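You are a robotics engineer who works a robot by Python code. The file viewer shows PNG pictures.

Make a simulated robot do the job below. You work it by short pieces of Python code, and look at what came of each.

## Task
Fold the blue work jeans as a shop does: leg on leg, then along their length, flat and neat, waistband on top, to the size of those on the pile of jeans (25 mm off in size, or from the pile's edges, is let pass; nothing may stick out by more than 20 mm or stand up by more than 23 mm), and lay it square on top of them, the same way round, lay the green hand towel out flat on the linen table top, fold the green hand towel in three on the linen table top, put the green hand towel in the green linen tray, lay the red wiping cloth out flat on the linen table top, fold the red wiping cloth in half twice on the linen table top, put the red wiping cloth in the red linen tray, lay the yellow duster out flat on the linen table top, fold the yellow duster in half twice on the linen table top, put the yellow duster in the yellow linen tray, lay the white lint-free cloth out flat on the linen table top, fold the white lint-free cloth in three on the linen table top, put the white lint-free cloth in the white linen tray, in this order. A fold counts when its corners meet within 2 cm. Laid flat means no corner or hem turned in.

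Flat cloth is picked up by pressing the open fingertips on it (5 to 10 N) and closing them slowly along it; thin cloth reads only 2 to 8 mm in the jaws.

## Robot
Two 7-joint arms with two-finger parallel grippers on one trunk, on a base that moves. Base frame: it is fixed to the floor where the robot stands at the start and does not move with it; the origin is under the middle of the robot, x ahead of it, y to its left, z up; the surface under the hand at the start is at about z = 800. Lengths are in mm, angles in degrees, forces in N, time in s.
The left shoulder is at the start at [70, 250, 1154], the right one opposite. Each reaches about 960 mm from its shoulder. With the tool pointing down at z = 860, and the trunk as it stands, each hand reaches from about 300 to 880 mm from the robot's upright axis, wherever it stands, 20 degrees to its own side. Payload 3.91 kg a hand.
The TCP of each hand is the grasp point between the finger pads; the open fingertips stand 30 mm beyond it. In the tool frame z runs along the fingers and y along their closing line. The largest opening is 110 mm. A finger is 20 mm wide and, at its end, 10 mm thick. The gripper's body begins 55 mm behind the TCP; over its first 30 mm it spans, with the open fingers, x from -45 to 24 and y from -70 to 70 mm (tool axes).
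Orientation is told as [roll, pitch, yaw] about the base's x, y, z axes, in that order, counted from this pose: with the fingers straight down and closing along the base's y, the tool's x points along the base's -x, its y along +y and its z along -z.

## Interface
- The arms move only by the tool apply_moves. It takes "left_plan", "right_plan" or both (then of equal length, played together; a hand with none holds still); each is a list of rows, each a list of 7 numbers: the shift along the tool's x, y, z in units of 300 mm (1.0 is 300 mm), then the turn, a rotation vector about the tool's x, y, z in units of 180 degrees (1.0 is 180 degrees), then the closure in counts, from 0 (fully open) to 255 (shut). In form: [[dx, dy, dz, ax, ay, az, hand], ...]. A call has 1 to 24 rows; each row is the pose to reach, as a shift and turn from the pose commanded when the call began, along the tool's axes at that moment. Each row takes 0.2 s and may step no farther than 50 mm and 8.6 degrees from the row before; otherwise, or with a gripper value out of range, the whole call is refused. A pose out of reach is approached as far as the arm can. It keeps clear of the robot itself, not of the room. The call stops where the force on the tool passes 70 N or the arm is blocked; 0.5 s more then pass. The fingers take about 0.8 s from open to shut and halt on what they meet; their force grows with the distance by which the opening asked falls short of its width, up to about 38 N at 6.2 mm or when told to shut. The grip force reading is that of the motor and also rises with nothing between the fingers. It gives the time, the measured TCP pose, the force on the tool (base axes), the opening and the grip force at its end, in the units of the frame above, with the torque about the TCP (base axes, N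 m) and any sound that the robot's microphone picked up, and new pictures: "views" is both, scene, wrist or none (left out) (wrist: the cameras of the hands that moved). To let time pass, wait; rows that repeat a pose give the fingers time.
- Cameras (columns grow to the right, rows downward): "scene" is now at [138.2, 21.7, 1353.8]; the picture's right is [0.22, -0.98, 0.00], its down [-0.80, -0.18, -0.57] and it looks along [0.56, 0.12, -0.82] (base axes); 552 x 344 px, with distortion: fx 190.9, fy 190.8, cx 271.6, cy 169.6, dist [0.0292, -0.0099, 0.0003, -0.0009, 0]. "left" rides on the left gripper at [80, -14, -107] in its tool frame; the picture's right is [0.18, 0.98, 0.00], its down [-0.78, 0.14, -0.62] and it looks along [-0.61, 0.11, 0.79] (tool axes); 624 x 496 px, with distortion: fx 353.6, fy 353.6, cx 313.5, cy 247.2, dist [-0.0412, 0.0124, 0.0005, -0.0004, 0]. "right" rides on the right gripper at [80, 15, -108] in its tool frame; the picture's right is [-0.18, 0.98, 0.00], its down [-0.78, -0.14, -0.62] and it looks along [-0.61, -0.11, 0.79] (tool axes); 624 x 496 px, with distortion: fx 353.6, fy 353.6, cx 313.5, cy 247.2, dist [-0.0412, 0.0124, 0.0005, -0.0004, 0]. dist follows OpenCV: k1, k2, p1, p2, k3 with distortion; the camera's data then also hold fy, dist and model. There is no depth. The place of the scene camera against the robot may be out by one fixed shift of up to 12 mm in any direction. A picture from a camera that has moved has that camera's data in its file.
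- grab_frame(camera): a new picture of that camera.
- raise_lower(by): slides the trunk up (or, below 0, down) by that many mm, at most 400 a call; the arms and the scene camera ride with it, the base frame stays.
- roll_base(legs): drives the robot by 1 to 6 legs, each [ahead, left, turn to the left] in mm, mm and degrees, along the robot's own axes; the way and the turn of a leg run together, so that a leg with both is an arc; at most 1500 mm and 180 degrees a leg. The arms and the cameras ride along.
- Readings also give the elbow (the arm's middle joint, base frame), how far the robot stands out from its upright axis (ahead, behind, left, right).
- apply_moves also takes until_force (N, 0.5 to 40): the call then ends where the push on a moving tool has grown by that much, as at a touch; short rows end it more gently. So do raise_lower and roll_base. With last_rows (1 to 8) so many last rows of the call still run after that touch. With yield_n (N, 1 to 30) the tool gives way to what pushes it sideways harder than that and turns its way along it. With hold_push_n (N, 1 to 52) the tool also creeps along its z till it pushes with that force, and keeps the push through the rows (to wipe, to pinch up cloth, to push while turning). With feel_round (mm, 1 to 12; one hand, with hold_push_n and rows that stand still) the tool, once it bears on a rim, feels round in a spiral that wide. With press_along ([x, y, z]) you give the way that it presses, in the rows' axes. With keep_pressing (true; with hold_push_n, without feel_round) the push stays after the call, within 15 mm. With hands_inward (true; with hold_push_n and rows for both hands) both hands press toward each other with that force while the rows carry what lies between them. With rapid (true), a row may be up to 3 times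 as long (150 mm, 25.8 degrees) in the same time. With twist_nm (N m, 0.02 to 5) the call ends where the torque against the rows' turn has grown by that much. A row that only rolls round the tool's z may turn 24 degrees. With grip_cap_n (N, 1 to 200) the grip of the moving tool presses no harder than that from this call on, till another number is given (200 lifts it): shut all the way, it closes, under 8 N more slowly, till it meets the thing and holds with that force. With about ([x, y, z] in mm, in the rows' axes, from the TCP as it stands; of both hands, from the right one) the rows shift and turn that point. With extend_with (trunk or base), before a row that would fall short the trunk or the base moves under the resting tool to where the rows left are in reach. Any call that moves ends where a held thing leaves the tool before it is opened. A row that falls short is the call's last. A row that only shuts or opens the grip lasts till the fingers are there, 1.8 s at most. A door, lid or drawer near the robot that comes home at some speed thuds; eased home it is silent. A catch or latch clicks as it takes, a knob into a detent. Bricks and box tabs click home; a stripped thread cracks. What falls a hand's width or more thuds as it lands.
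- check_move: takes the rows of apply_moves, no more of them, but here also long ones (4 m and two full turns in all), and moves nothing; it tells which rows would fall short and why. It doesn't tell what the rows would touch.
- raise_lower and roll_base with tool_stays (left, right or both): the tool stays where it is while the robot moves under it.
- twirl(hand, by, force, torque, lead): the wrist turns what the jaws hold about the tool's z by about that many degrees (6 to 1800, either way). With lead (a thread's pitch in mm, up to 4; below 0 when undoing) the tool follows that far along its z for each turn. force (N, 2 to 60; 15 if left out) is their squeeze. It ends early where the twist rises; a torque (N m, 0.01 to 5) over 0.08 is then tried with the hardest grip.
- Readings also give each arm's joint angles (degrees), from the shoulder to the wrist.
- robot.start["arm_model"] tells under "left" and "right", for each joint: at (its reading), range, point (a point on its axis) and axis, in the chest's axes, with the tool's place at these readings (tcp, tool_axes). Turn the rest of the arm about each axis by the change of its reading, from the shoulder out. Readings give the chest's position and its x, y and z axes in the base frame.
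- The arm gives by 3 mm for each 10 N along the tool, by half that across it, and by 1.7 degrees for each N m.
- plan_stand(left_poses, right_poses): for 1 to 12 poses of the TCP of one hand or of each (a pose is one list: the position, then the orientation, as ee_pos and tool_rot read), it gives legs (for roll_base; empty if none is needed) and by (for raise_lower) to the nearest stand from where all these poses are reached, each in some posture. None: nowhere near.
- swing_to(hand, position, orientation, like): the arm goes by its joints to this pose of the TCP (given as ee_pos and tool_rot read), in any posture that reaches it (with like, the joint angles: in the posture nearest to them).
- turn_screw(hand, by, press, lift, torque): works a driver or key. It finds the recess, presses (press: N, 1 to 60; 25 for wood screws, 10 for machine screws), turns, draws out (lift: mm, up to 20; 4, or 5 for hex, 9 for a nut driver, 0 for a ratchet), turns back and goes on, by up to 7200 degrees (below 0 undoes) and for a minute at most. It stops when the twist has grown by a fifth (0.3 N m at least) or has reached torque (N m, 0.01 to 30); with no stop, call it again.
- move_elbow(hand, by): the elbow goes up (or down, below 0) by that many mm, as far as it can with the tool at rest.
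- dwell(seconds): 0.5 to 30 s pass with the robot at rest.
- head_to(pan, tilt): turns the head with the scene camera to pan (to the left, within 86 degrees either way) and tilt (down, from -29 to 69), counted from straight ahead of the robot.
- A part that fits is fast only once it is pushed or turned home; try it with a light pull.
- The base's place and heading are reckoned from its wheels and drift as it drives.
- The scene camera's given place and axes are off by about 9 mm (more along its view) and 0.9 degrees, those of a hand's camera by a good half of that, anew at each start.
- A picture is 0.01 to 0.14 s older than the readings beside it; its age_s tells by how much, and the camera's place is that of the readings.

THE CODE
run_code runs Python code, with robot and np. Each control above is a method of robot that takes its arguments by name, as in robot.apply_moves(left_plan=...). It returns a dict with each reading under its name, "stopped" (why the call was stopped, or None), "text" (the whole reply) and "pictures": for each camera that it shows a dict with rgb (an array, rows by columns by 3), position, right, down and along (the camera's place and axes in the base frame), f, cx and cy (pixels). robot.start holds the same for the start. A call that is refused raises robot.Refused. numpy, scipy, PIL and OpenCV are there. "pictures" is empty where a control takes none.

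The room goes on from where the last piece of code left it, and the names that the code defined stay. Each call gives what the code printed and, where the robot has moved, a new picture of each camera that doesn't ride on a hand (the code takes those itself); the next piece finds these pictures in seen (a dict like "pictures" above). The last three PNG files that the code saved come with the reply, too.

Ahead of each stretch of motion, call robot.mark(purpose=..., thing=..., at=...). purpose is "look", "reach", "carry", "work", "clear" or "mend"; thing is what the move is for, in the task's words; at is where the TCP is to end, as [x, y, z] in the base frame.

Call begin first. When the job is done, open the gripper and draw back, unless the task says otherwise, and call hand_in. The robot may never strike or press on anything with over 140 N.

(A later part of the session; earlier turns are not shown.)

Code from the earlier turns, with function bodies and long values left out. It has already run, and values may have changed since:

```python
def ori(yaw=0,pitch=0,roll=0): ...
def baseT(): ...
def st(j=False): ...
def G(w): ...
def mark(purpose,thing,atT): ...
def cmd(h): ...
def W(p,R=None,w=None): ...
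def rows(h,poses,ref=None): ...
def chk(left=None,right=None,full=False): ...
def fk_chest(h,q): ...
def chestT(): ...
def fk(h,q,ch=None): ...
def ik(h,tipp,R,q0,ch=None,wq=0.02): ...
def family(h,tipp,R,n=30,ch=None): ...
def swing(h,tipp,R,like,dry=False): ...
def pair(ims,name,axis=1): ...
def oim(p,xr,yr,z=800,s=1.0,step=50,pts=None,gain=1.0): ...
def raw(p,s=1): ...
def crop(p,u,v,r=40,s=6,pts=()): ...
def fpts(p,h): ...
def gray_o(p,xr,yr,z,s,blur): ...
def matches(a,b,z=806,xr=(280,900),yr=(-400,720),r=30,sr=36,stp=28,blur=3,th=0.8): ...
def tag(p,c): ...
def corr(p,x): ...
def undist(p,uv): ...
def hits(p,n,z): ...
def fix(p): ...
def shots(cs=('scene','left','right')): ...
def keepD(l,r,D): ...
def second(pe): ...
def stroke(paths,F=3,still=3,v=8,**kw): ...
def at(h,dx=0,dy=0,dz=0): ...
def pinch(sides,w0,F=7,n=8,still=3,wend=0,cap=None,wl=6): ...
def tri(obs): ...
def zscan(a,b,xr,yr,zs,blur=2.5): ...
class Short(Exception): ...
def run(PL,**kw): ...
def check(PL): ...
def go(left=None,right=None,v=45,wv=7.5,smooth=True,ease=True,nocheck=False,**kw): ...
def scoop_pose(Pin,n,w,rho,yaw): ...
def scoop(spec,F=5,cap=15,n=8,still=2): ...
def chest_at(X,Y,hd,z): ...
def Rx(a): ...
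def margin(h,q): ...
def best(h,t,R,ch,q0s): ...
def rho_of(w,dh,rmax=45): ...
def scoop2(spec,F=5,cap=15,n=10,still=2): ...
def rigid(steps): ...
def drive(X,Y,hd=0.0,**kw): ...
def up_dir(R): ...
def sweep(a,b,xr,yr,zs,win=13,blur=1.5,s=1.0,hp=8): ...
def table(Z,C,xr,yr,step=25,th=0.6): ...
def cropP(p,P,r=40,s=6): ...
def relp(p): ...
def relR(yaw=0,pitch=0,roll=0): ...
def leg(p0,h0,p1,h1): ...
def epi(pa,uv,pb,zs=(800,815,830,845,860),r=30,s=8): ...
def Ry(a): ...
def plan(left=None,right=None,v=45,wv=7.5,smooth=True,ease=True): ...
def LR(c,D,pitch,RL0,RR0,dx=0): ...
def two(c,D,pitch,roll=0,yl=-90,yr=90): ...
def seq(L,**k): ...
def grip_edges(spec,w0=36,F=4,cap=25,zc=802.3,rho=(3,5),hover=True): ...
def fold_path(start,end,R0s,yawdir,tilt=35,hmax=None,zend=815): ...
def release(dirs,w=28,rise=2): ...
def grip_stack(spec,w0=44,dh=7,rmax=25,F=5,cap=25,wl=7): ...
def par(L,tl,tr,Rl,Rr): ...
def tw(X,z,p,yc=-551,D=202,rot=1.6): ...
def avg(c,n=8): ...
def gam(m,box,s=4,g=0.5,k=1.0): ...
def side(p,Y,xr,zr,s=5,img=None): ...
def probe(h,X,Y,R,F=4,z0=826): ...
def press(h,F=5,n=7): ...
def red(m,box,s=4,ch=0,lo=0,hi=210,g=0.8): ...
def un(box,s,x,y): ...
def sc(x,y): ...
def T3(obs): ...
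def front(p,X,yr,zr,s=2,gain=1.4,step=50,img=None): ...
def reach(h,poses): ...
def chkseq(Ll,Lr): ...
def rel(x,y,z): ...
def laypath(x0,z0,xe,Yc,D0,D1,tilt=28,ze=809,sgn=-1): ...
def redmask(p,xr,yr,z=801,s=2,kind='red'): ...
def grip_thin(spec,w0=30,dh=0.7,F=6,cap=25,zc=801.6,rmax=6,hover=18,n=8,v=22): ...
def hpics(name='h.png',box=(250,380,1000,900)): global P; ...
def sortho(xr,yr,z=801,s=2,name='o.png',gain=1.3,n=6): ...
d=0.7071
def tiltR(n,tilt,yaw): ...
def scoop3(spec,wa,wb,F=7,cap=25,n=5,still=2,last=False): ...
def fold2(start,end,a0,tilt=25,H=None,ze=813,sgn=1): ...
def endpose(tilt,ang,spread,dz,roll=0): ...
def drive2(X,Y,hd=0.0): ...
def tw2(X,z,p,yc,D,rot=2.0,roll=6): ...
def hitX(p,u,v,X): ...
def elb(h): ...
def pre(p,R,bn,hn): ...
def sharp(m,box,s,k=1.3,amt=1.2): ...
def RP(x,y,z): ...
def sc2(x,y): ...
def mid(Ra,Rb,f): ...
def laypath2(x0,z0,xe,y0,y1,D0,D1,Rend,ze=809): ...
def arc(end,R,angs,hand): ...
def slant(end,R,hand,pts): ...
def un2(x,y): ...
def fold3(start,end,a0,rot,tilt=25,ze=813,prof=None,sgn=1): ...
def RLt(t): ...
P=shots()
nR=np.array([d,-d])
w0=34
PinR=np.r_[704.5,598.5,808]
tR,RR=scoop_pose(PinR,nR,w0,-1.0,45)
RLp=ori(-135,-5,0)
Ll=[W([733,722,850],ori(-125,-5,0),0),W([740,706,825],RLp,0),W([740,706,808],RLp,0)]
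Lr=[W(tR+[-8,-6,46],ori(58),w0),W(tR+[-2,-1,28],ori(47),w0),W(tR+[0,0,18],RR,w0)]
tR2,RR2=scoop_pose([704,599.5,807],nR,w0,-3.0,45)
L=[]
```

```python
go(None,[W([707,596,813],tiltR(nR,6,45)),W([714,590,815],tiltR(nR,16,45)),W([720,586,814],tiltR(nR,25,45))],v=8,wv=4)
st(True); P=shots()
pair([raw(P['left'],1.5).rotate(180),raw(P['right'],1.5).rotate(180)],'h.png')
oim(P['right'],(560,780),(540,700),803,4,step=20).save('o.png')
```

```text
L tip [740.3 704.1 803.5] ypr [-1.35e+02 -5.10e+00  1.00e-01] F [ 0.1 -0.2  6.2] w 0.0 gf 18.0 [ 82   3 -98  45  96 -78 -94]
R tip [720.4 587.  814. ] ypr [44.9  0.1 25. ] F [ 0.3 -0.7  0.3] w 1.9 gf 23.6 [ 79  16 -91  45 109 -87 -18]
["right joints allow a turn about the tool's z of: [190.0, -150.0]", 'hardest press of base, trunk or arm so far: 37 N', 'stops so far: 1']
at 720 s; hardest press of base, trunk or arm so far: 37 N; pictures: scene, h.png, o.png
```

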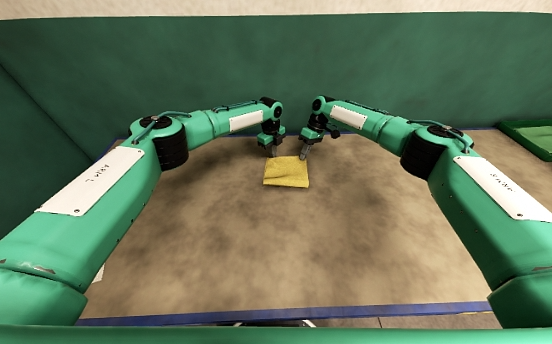

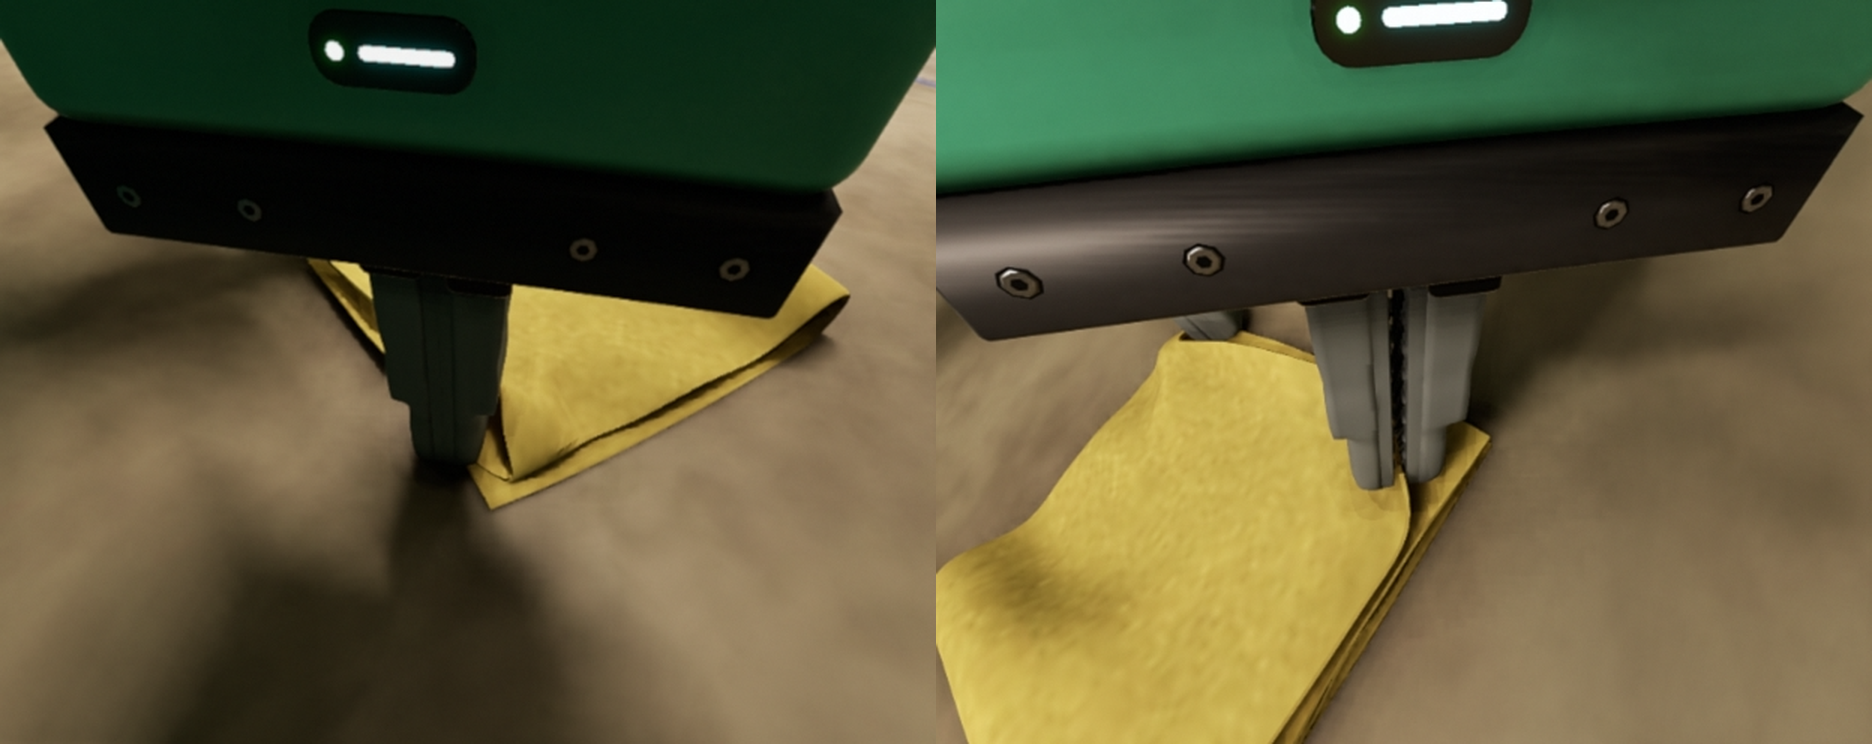

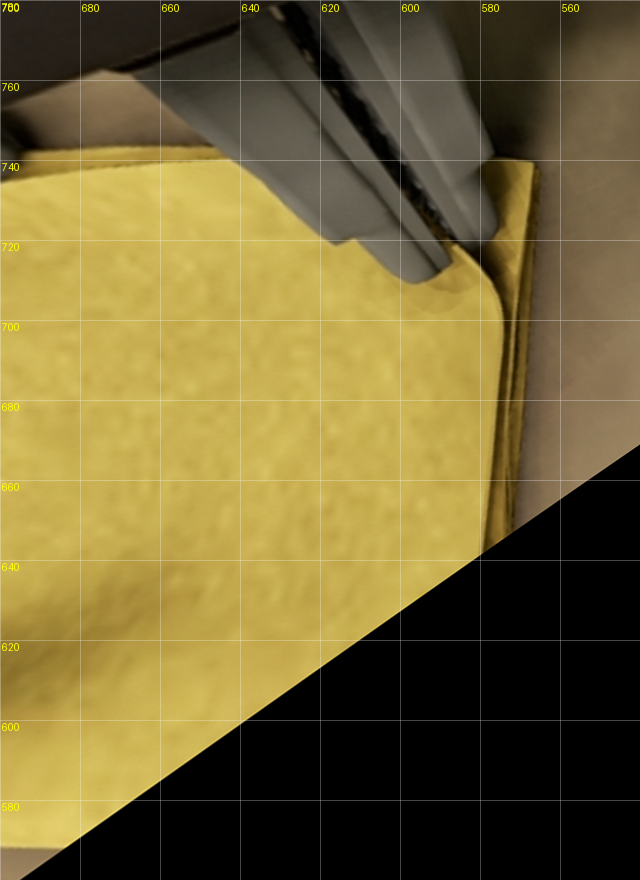

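```python
tr=at('right'); dr=np.array([d,-d])
mark('clear','yellow duster',[700,585,890])
go(None,[W(tr+np.r_[dr*4,1],tiltR(nR,22,45),10),W(tr+np.r_[dr*11,1.5],tiltR(nR,14,45),24),W(tr+np.r_[dr*22,-2],tiltR(nR,2,45),24),W(tr+np.r_[dr*27,-4],tiltR(nR,-3,45),24)],v=9,wv=5,ease=False)
st(); hpics()
```

```text
L tip [740.4 704.1 803.5] ypr [-1.35e+02 -5.10e+00  1.00e-01] F [0.1 0.4 5.2] w 0.0 gf 18.1 
R tip [740.2 565.8 811.3] ypr [44.9 -0.1 -3.4] F [-0.  -0.1  0.5] w 23.9 gf 0.1 
["right joints allow a turn about the tool's z of: [170.0, -170.0]", 'hardest press of base, trunk or arm so far: 37 N', 'stops so far: 1']
at 722 s; hardest press of base, trunk or arm so far: 37 N; pictures: scene, h.png
```

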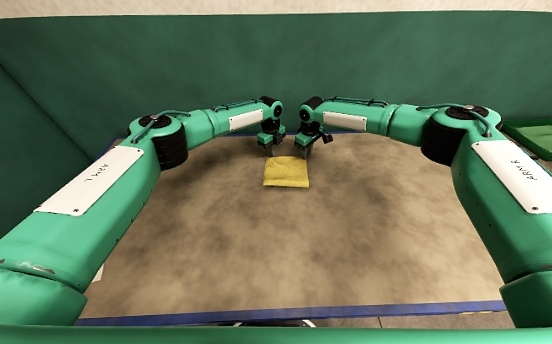

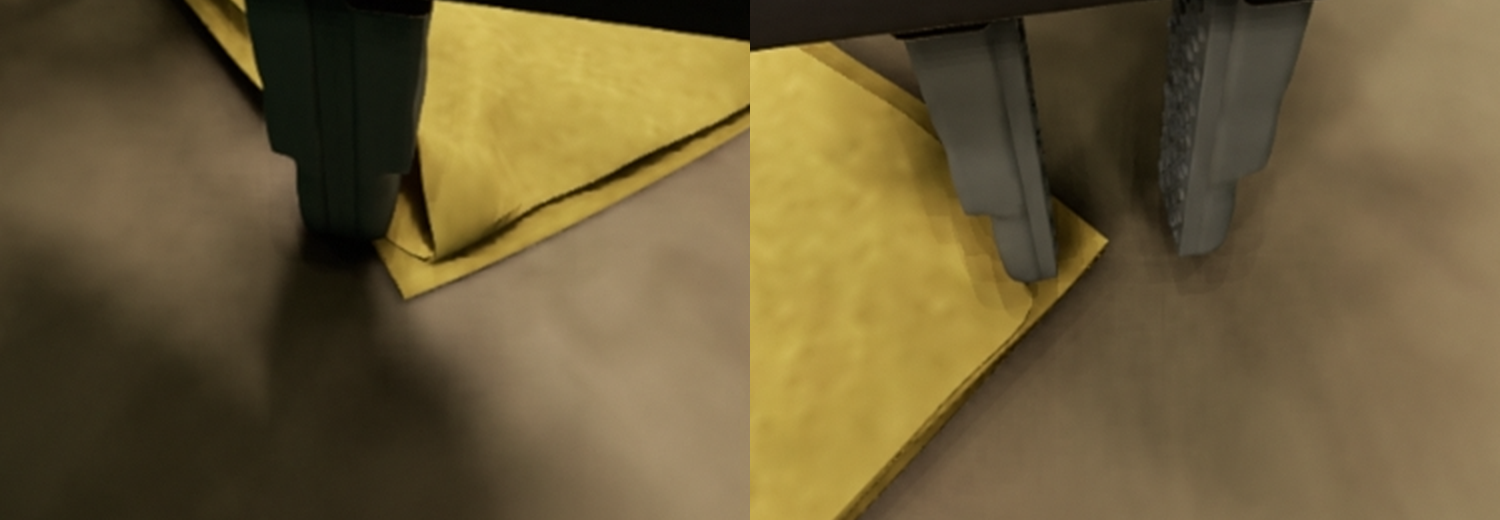

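```python
mark('work','yellow duster',[740,566,835])
go(None,[W(at('right',1.5,-1.5,-5))],v=10)
press('right',F=5,n=5)
tr=at('right'); tl=at('left')
mark('reach','yellow duster',[660,580,900])
go([W(tl+[0,0,18],None,0),W([690,745,870],ori(-100),40)],[W(tr+[0,0,20],None,26),W([700,565,865],ori(65),46)],v=25)
st(True)
P=shots()
pair([raw(P['left'],1.5).rotate(180),raw(P['right'],1.5).rotate(180)],'h.png')
pair([oim(P['left'],(550,780),(620,800),803,4,step=20),oim(P['right'],(550,780),(540,720),803,4,step=20)],'o.png')
```

```text
right tip [740.35 565.36 805.44] F [-0.3 -0.7  4.7]
L tip [740.1 704.2 803.5] ypr [-1.35e+02 -5.10e+00  1.00e-01] F [ 0.5 -0.3  4.7] w 0.0 gf 17.6 
R tip [740.3 565.4 805.4] ypr [44.9 -0.1 -3.1] F [-0.4 -0.6  4.7] w 23.9 gf 0.1 
["right joints allow a turn about the tool's z of: [170.0, -170.0]", 'hardest press of base, trunk or arm so far: 37 N', 'stops so far: 1']
L tip [690.1 746.3 869.4] ypr [-100.2   -0.2    0.2] F [-0.3  0.1  0.3] w 39.8 gf 0.2 [  90   16 -100   72   93  -80  -45]
R tip [700.2 564.4 865.8] ypr [64.9  0.   0. ] F [-0.6 -0.1  0.5] w 48.7 gf 0.0 [  90   24 -100   74   92  -80  -15]
["left joints allow a turn about the tool's z of: [120.0, -220.0]", "right joints allow a turn about the tool's z of: [190.0, -150.0]", 'hardest press of base, trunk or arm so far: 37 N', 'stops so far: 1']
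at 726 s; hardest press of base, trunk or arm so far: 37 N; pictures: scene, h.png, o.png
```

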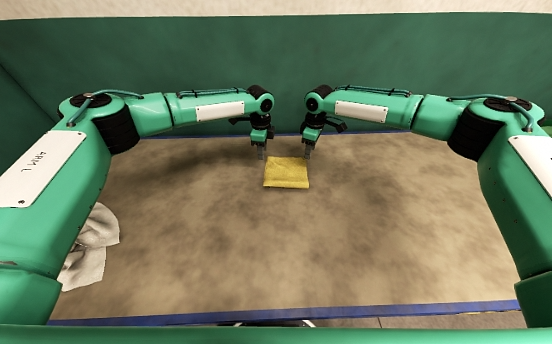

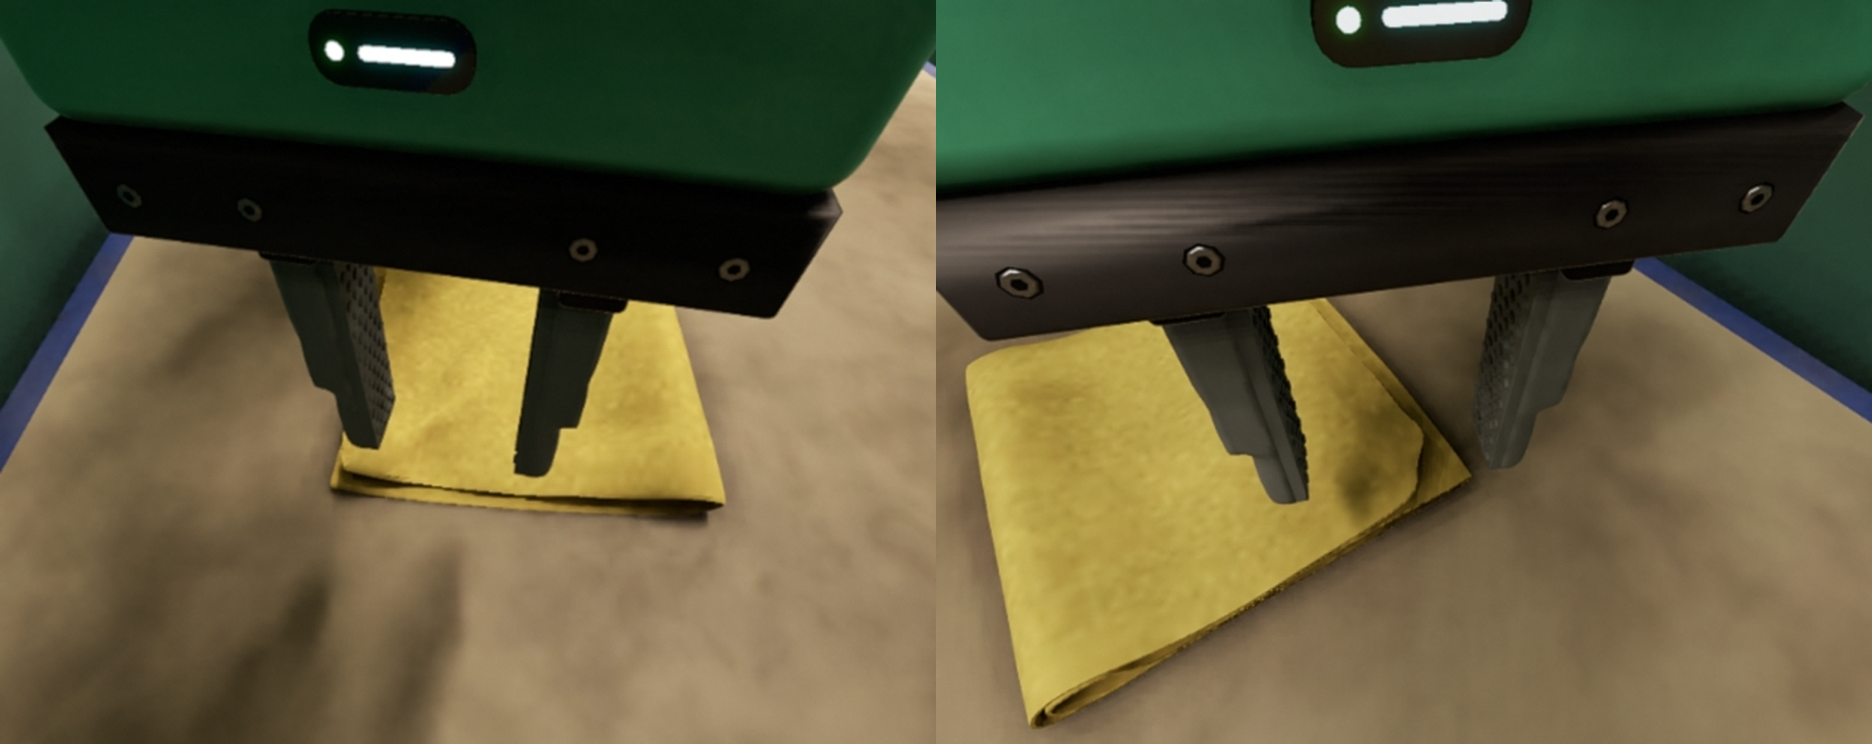

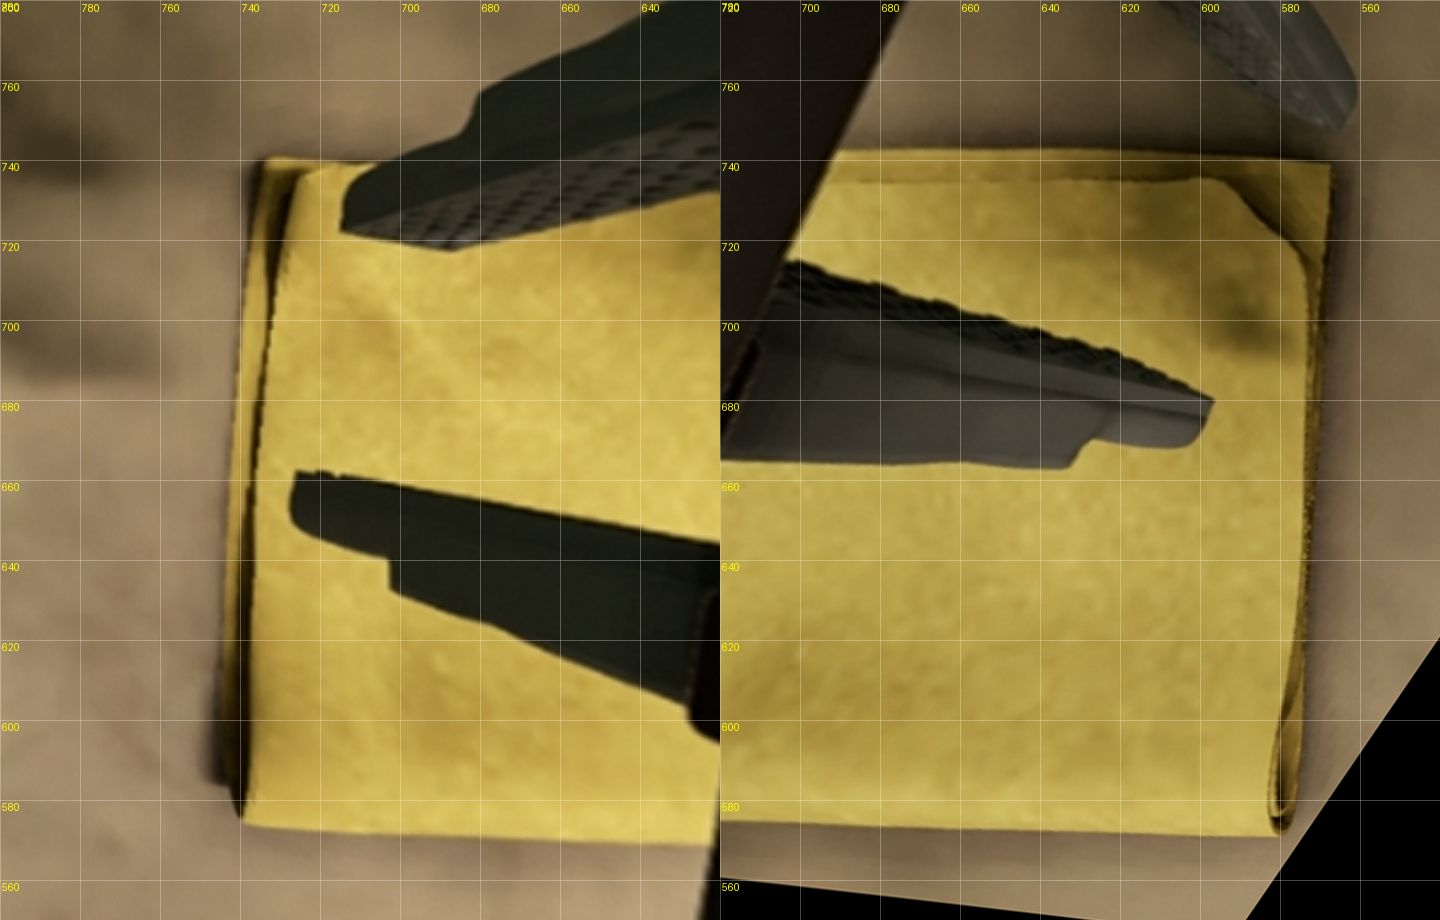

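```python
mr=avg('right',10); br=(280,255,380,355)
gam(mr,br,10,0.8,1.3).save('z1.png')
q=sortho((680,790),(540,650),z=804,s=8,n=10); print(np.round(P['right']['position']))
```

```text
[659. 503. 997.]
at 726 s; hardest press of base, trunk or arm so far: 37 N; pictures: z1.png, o.png
```

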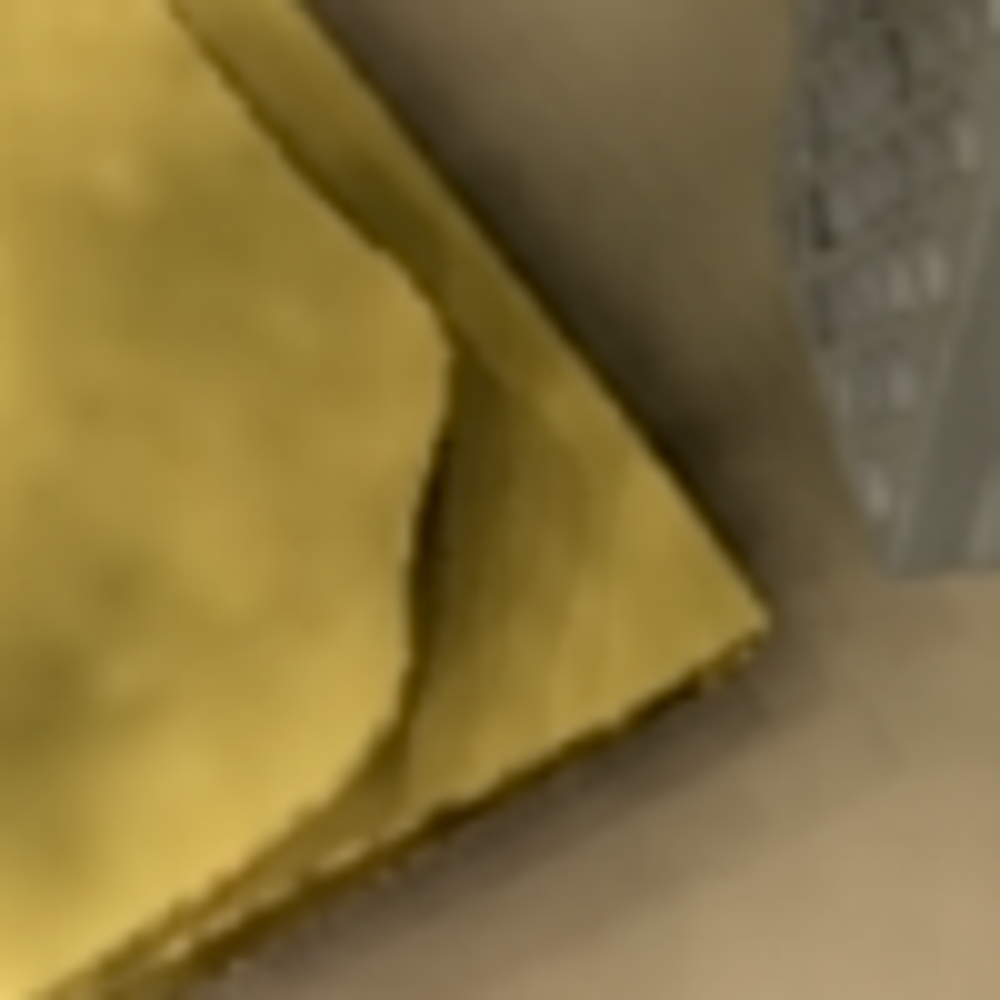

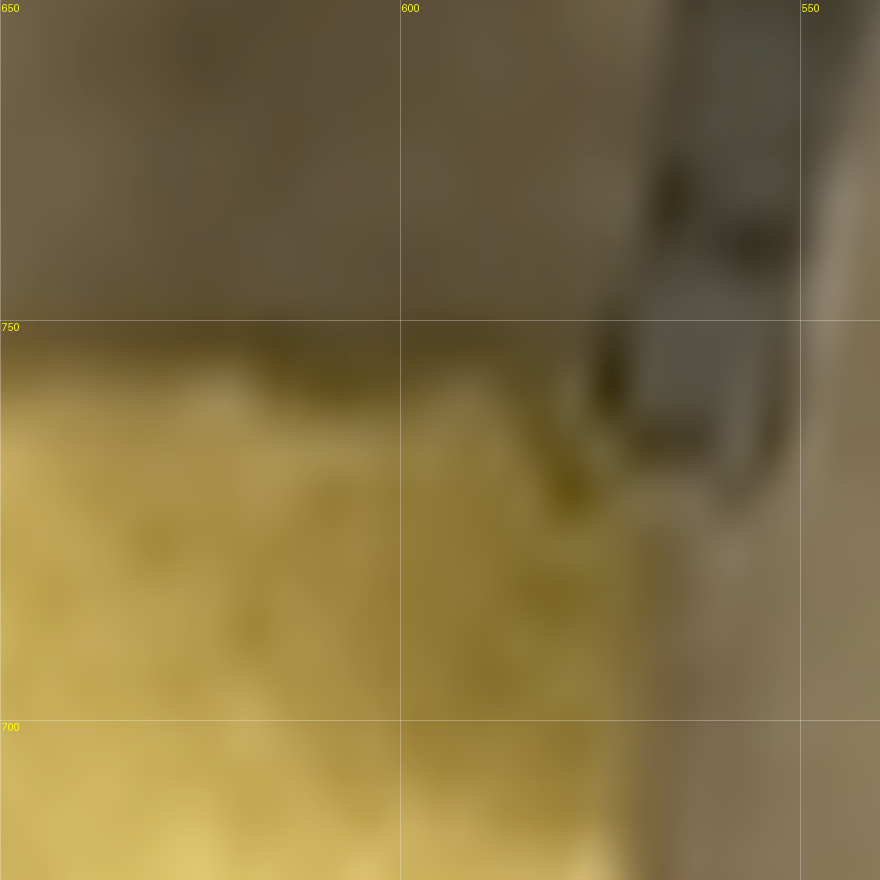

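```python
mark('work','yellow duster',[725,584,835])
go([W([650,738,872],ori(-95),44),W([620,733,868],ori(-93),44),W([600,730,862],ori(-92),44),W([590,728,858],ori(-92),44)],
   [W([700,596,848],ori(54),4),W([704,604,820],ori(49),0),W([711,597,810],ori(49),0),W([725.5,583.5,808],ori(49),0)],v=18)
press('right',F=7,n=9)
hpics()
```

```text
right tip [726.25 584.8  804.2 ] F [-1.3  0.2  6.8]
L tip [589.6 728.4 858.4] ypr [-92.1   0.   -0.2] F [-0.1 -0.3 -0.2] w 44.8 gf 0.0 
R tip [726.2 584.8 804.2] ypr [49.2  0.1 -0.1] F [-1.2  0.4  6.8] w 0.1 gf 21.9 
["right joints allow a turn about the tool's z of: [170.0, -160.0]", 'hardest press of base, trunk or arm so far: 37 N', 'stops so far: 1']
at 730 s; hardest press of base, trunk or arm so far: 37 N; pictures: scene, h.png
```

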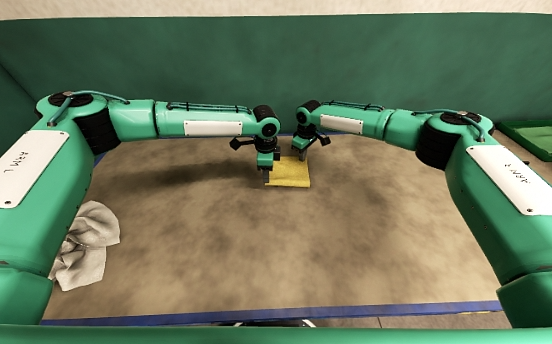

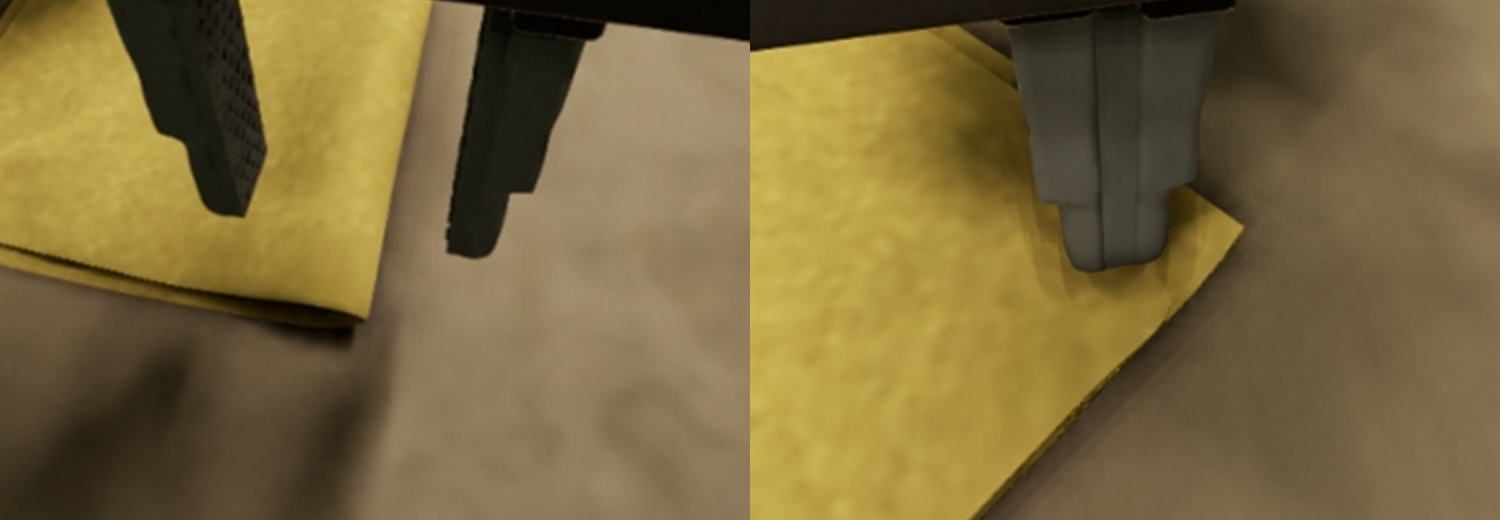

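```python
mr=avg('right',10); br=(270,270,390,380)
gam(mr,br,9,1.0,1.5).save('z1.png')
q=dict(P['right']); q['rgb']=mr.astype(np.uint8); oim(q,(680,760),(550,620),804,10,step=10,gain=1.5).save('o.png')
```

```text
at 730 s; hardest press of base, trunk or arm so far: 37 N; pictures: z1.png, o.png
```

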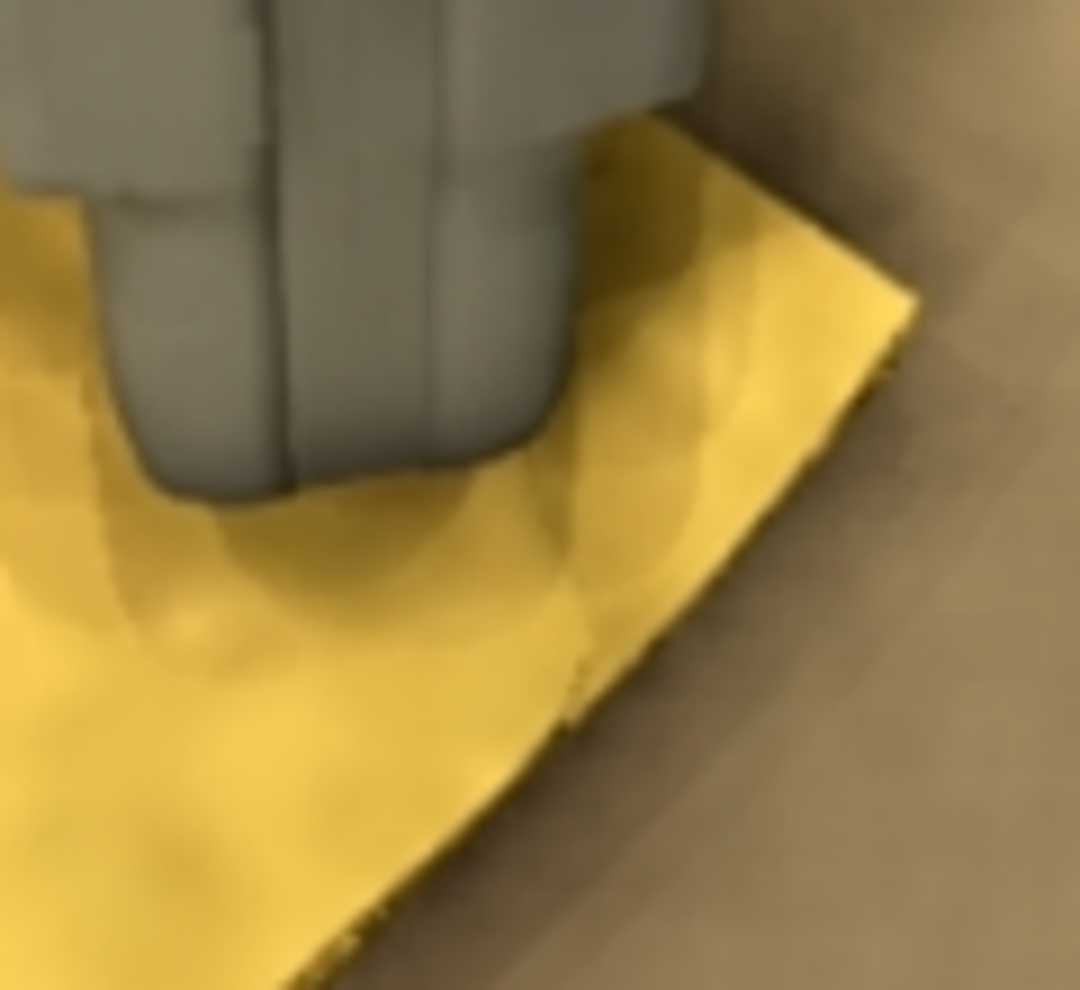

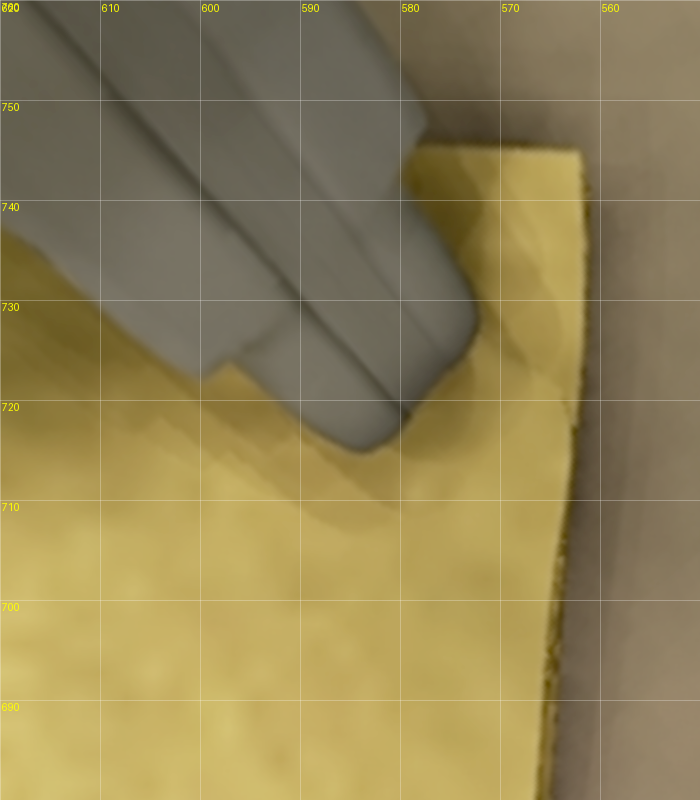

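```python
mark('mend','yellow duster',[735,575,865])
tr=at('right')
go(None,[W(tr+[0,0,14],None,0),W([738,590,836],ori(85),34)],v=20)
P=shots(); mr=avg('right',10)
q=dict(P['right']); q['rgb']=mr.astype(np.uint8); oim(q,(670,770),(545,655),804,8,step=10,gain=1.4).save('o.png')
gam(mr,(230,240,400,400),6,0.9,1.4).save('z1.png'); print(np.round(q['position']))
```

```text
[721. 516. 969.]
at 732 s; hardest press of base, trunk or arm so far: 37 N; pictures: scene, o.png, z1.png
```

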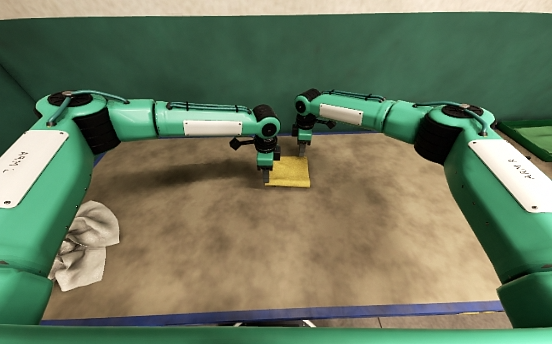

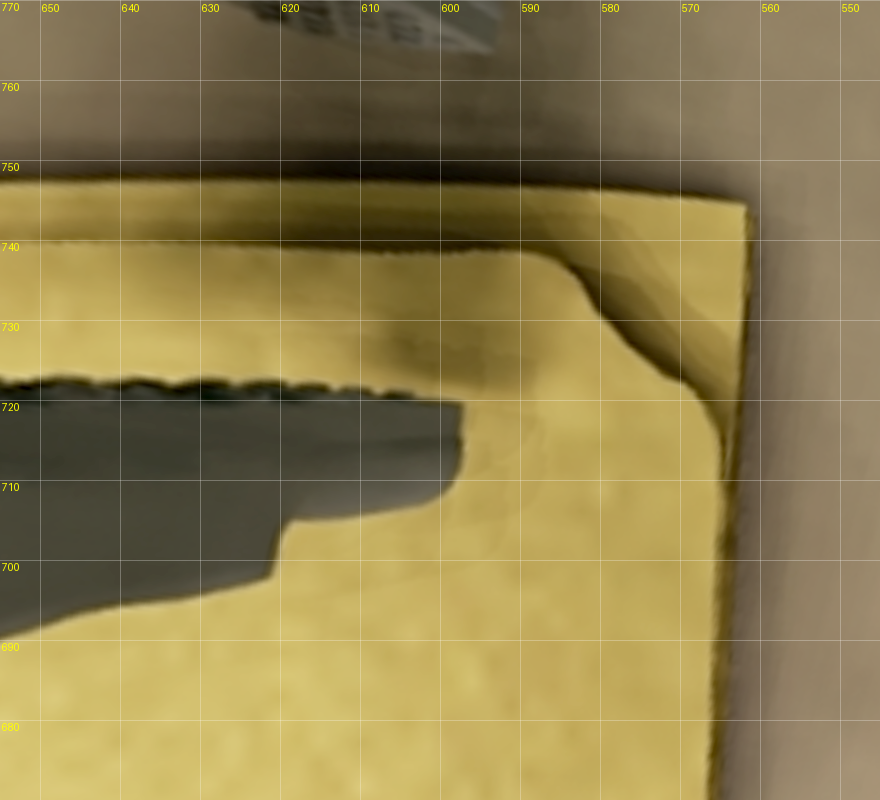

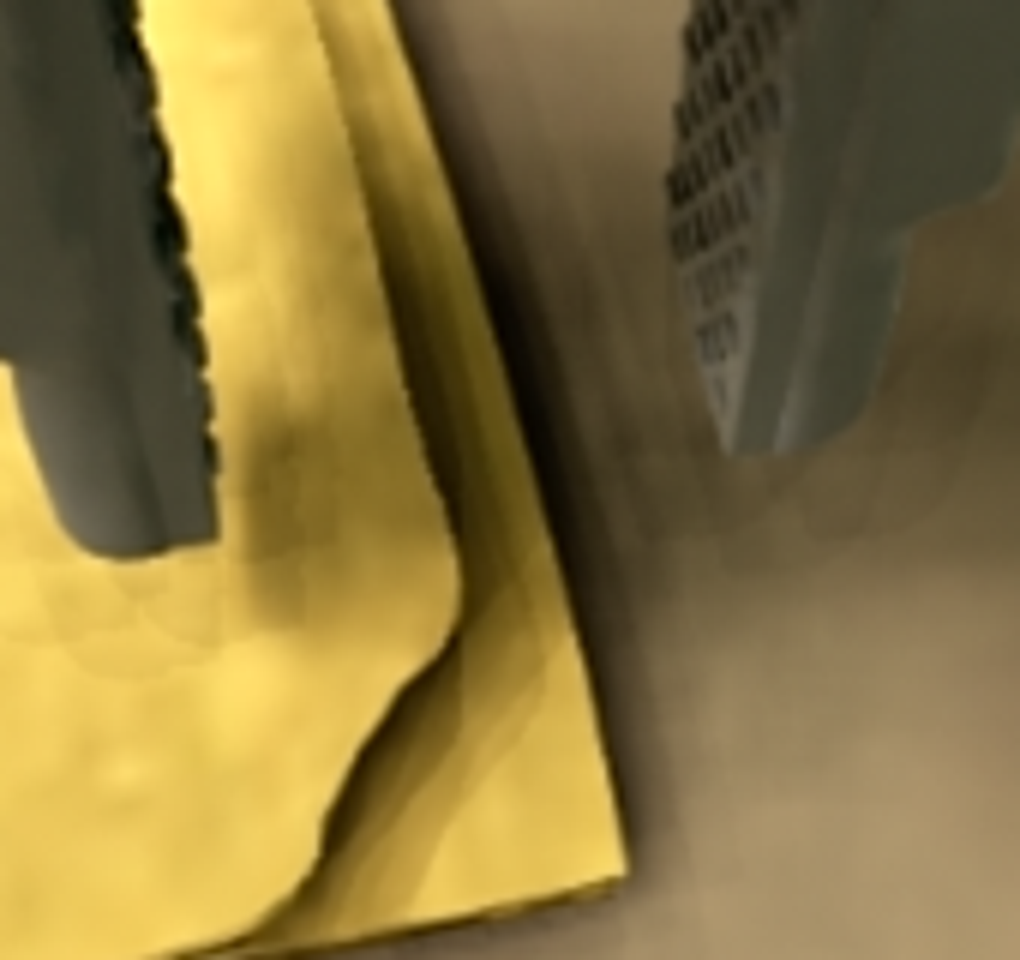

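```python
nR=np.array([1.0,-0.02]); nR/=np.linalg.norm(nR); w0=26; dh=-0.3
tR,RR=scoop_pose([718.5,603,807],nR,w0,rho_of(w0,dh),89)
go(None,[W(tR+[0,0,14],RR,w0),W(tR,RR,w0)],v=12)
hpics('h0.png')
scoop3({'right':(nR,dh,14,89)},w0,0,F=4,n=5,still=3,last=True)
st(); hpics()
```

```text
L tip [589.8 728.4 858.5] ypr [-92.1   0.   -0.2] F [ 0.1 -0.7  0.3] w 44.8 gf 0.0 
R tip [719.9 602.8 804.7] ypr [88.9 -0.1 -1.9] F [-0.6 -0.2  3.5] w 2.0 gf 23.6 
["right joints allow a turn about the tool's z of: [210.0, -130.0]", 'hardest press of base, trunk or arm so far: 37 N', 'stops so far: 1']
at 736 s; hardest press of base, trunk or arm so far: 37 N; pictures: scene, h0.png, h.png
```

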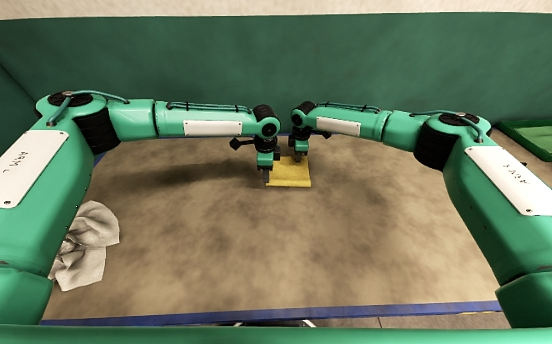

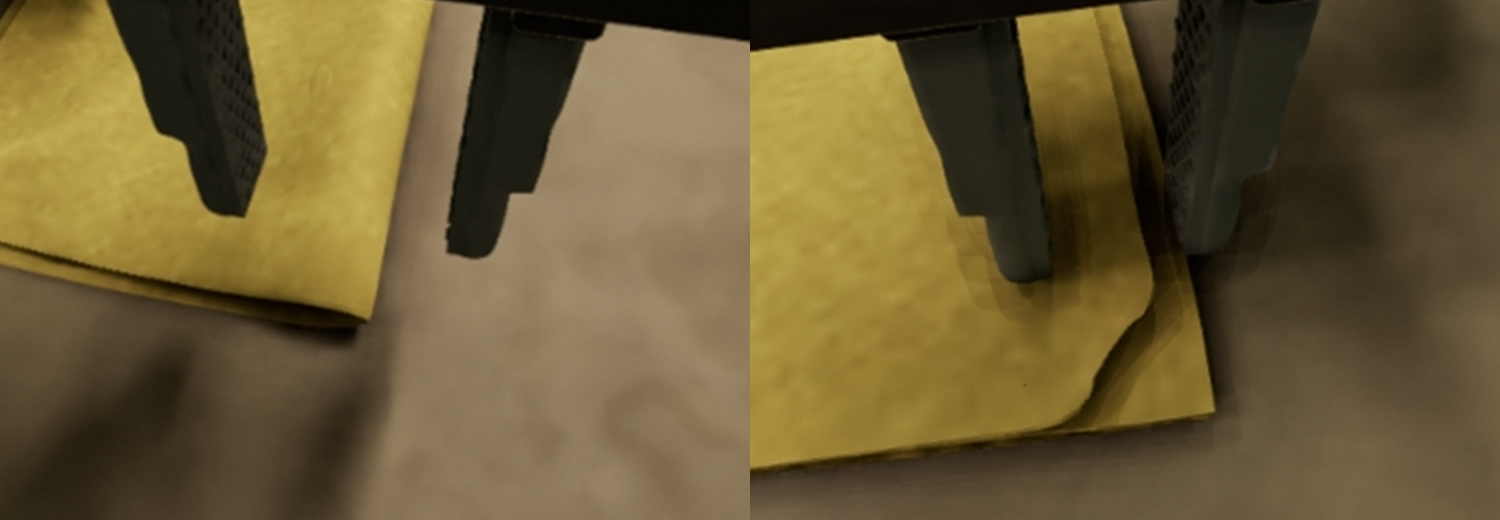

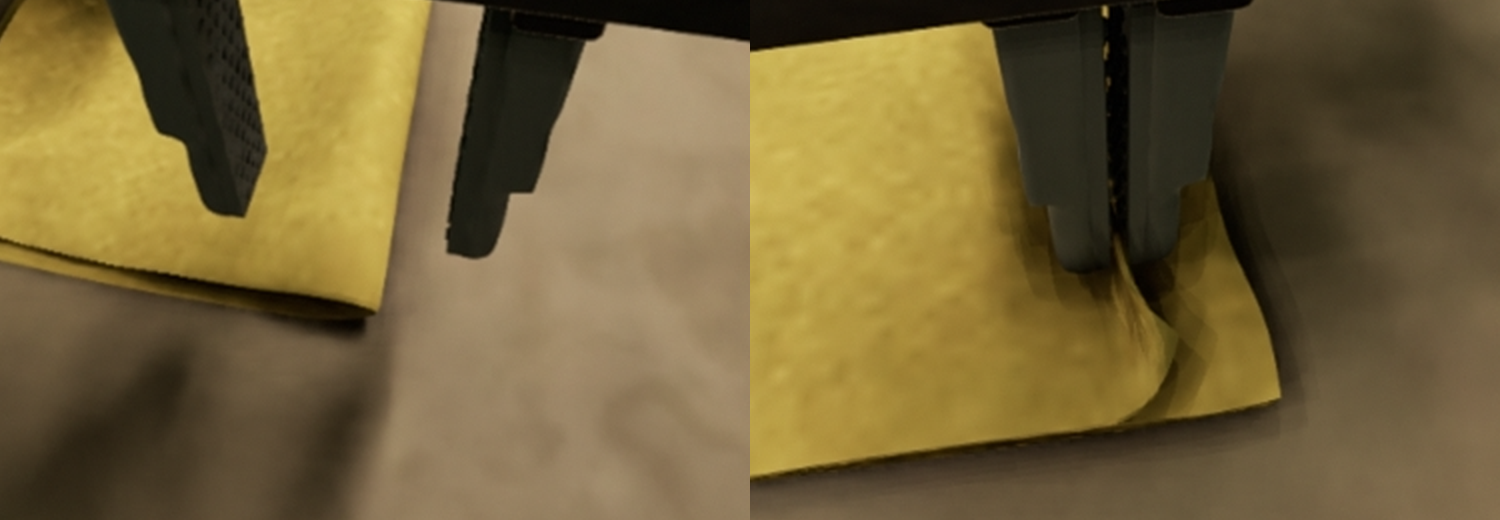

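```python
mr=avg('right',10); gam(mr,(270,280,410,415),7,0.8,1.6).save('z1.png')
q=dict(P['right']); q['rgb']=mr.astype(np.uint8); oim(q,(680,770),(545,635),804,8,step=10,gain=1.5).save('o.png'); print(np.round(q['position']))
```

```text
[704. 529. 937.]
at 736 s; hardest press of base, trunk or arm so far: 37 N; pictures: z1.png, o.png
```

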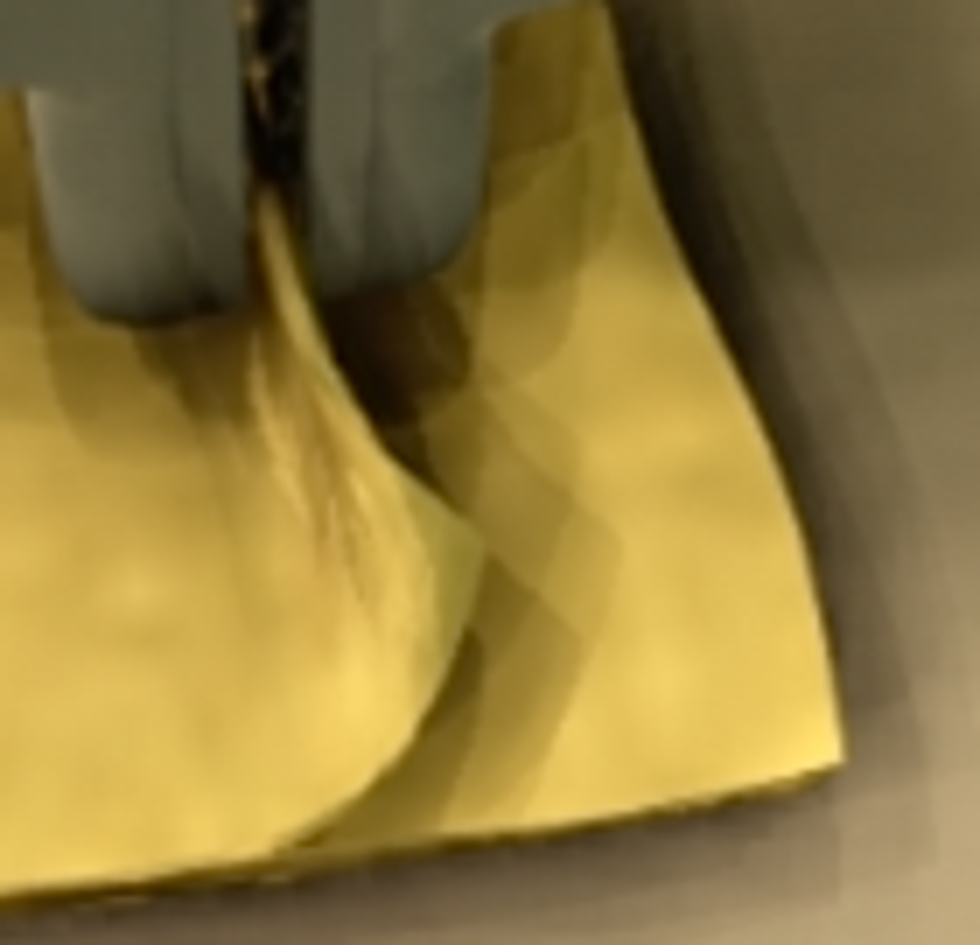

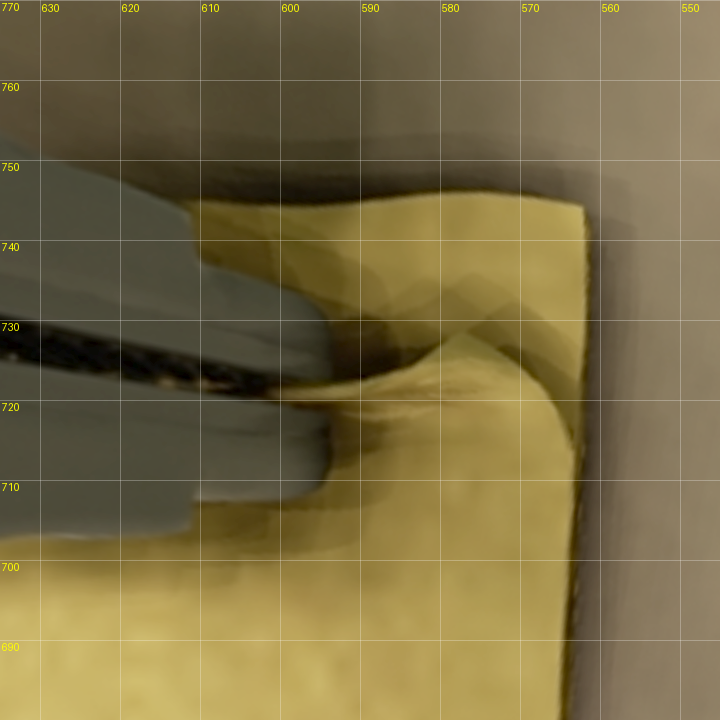

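```python
Pin=at('right')-np.r_[nR,0]*1.0
L=[]
for w,rho,dz in [(8,-4,1.5),(20,-7,1.5),(36,-8,1.5),(40,-8,1.5)]:
    t,R=scoop_pose(Pin+[0,0,dz],nR,w,rho,89); L.append((t-30*R[:,2],R,G(w)))
run({'right':L})
st(); hpics('h0.png')
mr=avg('right',8); q=dict(P['right']); q['rgb']=mr.astype(np.uint8); oim(q,(680,770),(545,635),804,8,step=10,gain=1.5).save('o.png')
```

```text
L tip [590.1 728.5 858.3] ypr [-92.1   0.   -0.2] F [ 0.6 -0.5  0.7] w 44.8 gf 0.2 
R tip [739.4 602.4 810.7] ypr [88.9 -0.1 -7.8] F [-0.7  0.3  0. ] w 39.8 gf 0.0 
["right joints allow a turn about the tool's z of: [210.0, -130.0]", 'hardest press of base, trunk or arm so far: 37 N', 'stops so far: 1']
at 737 s; hardest press of base, trunk or arm so far: 37 N; pictures: scene, h0.png, o.png
```

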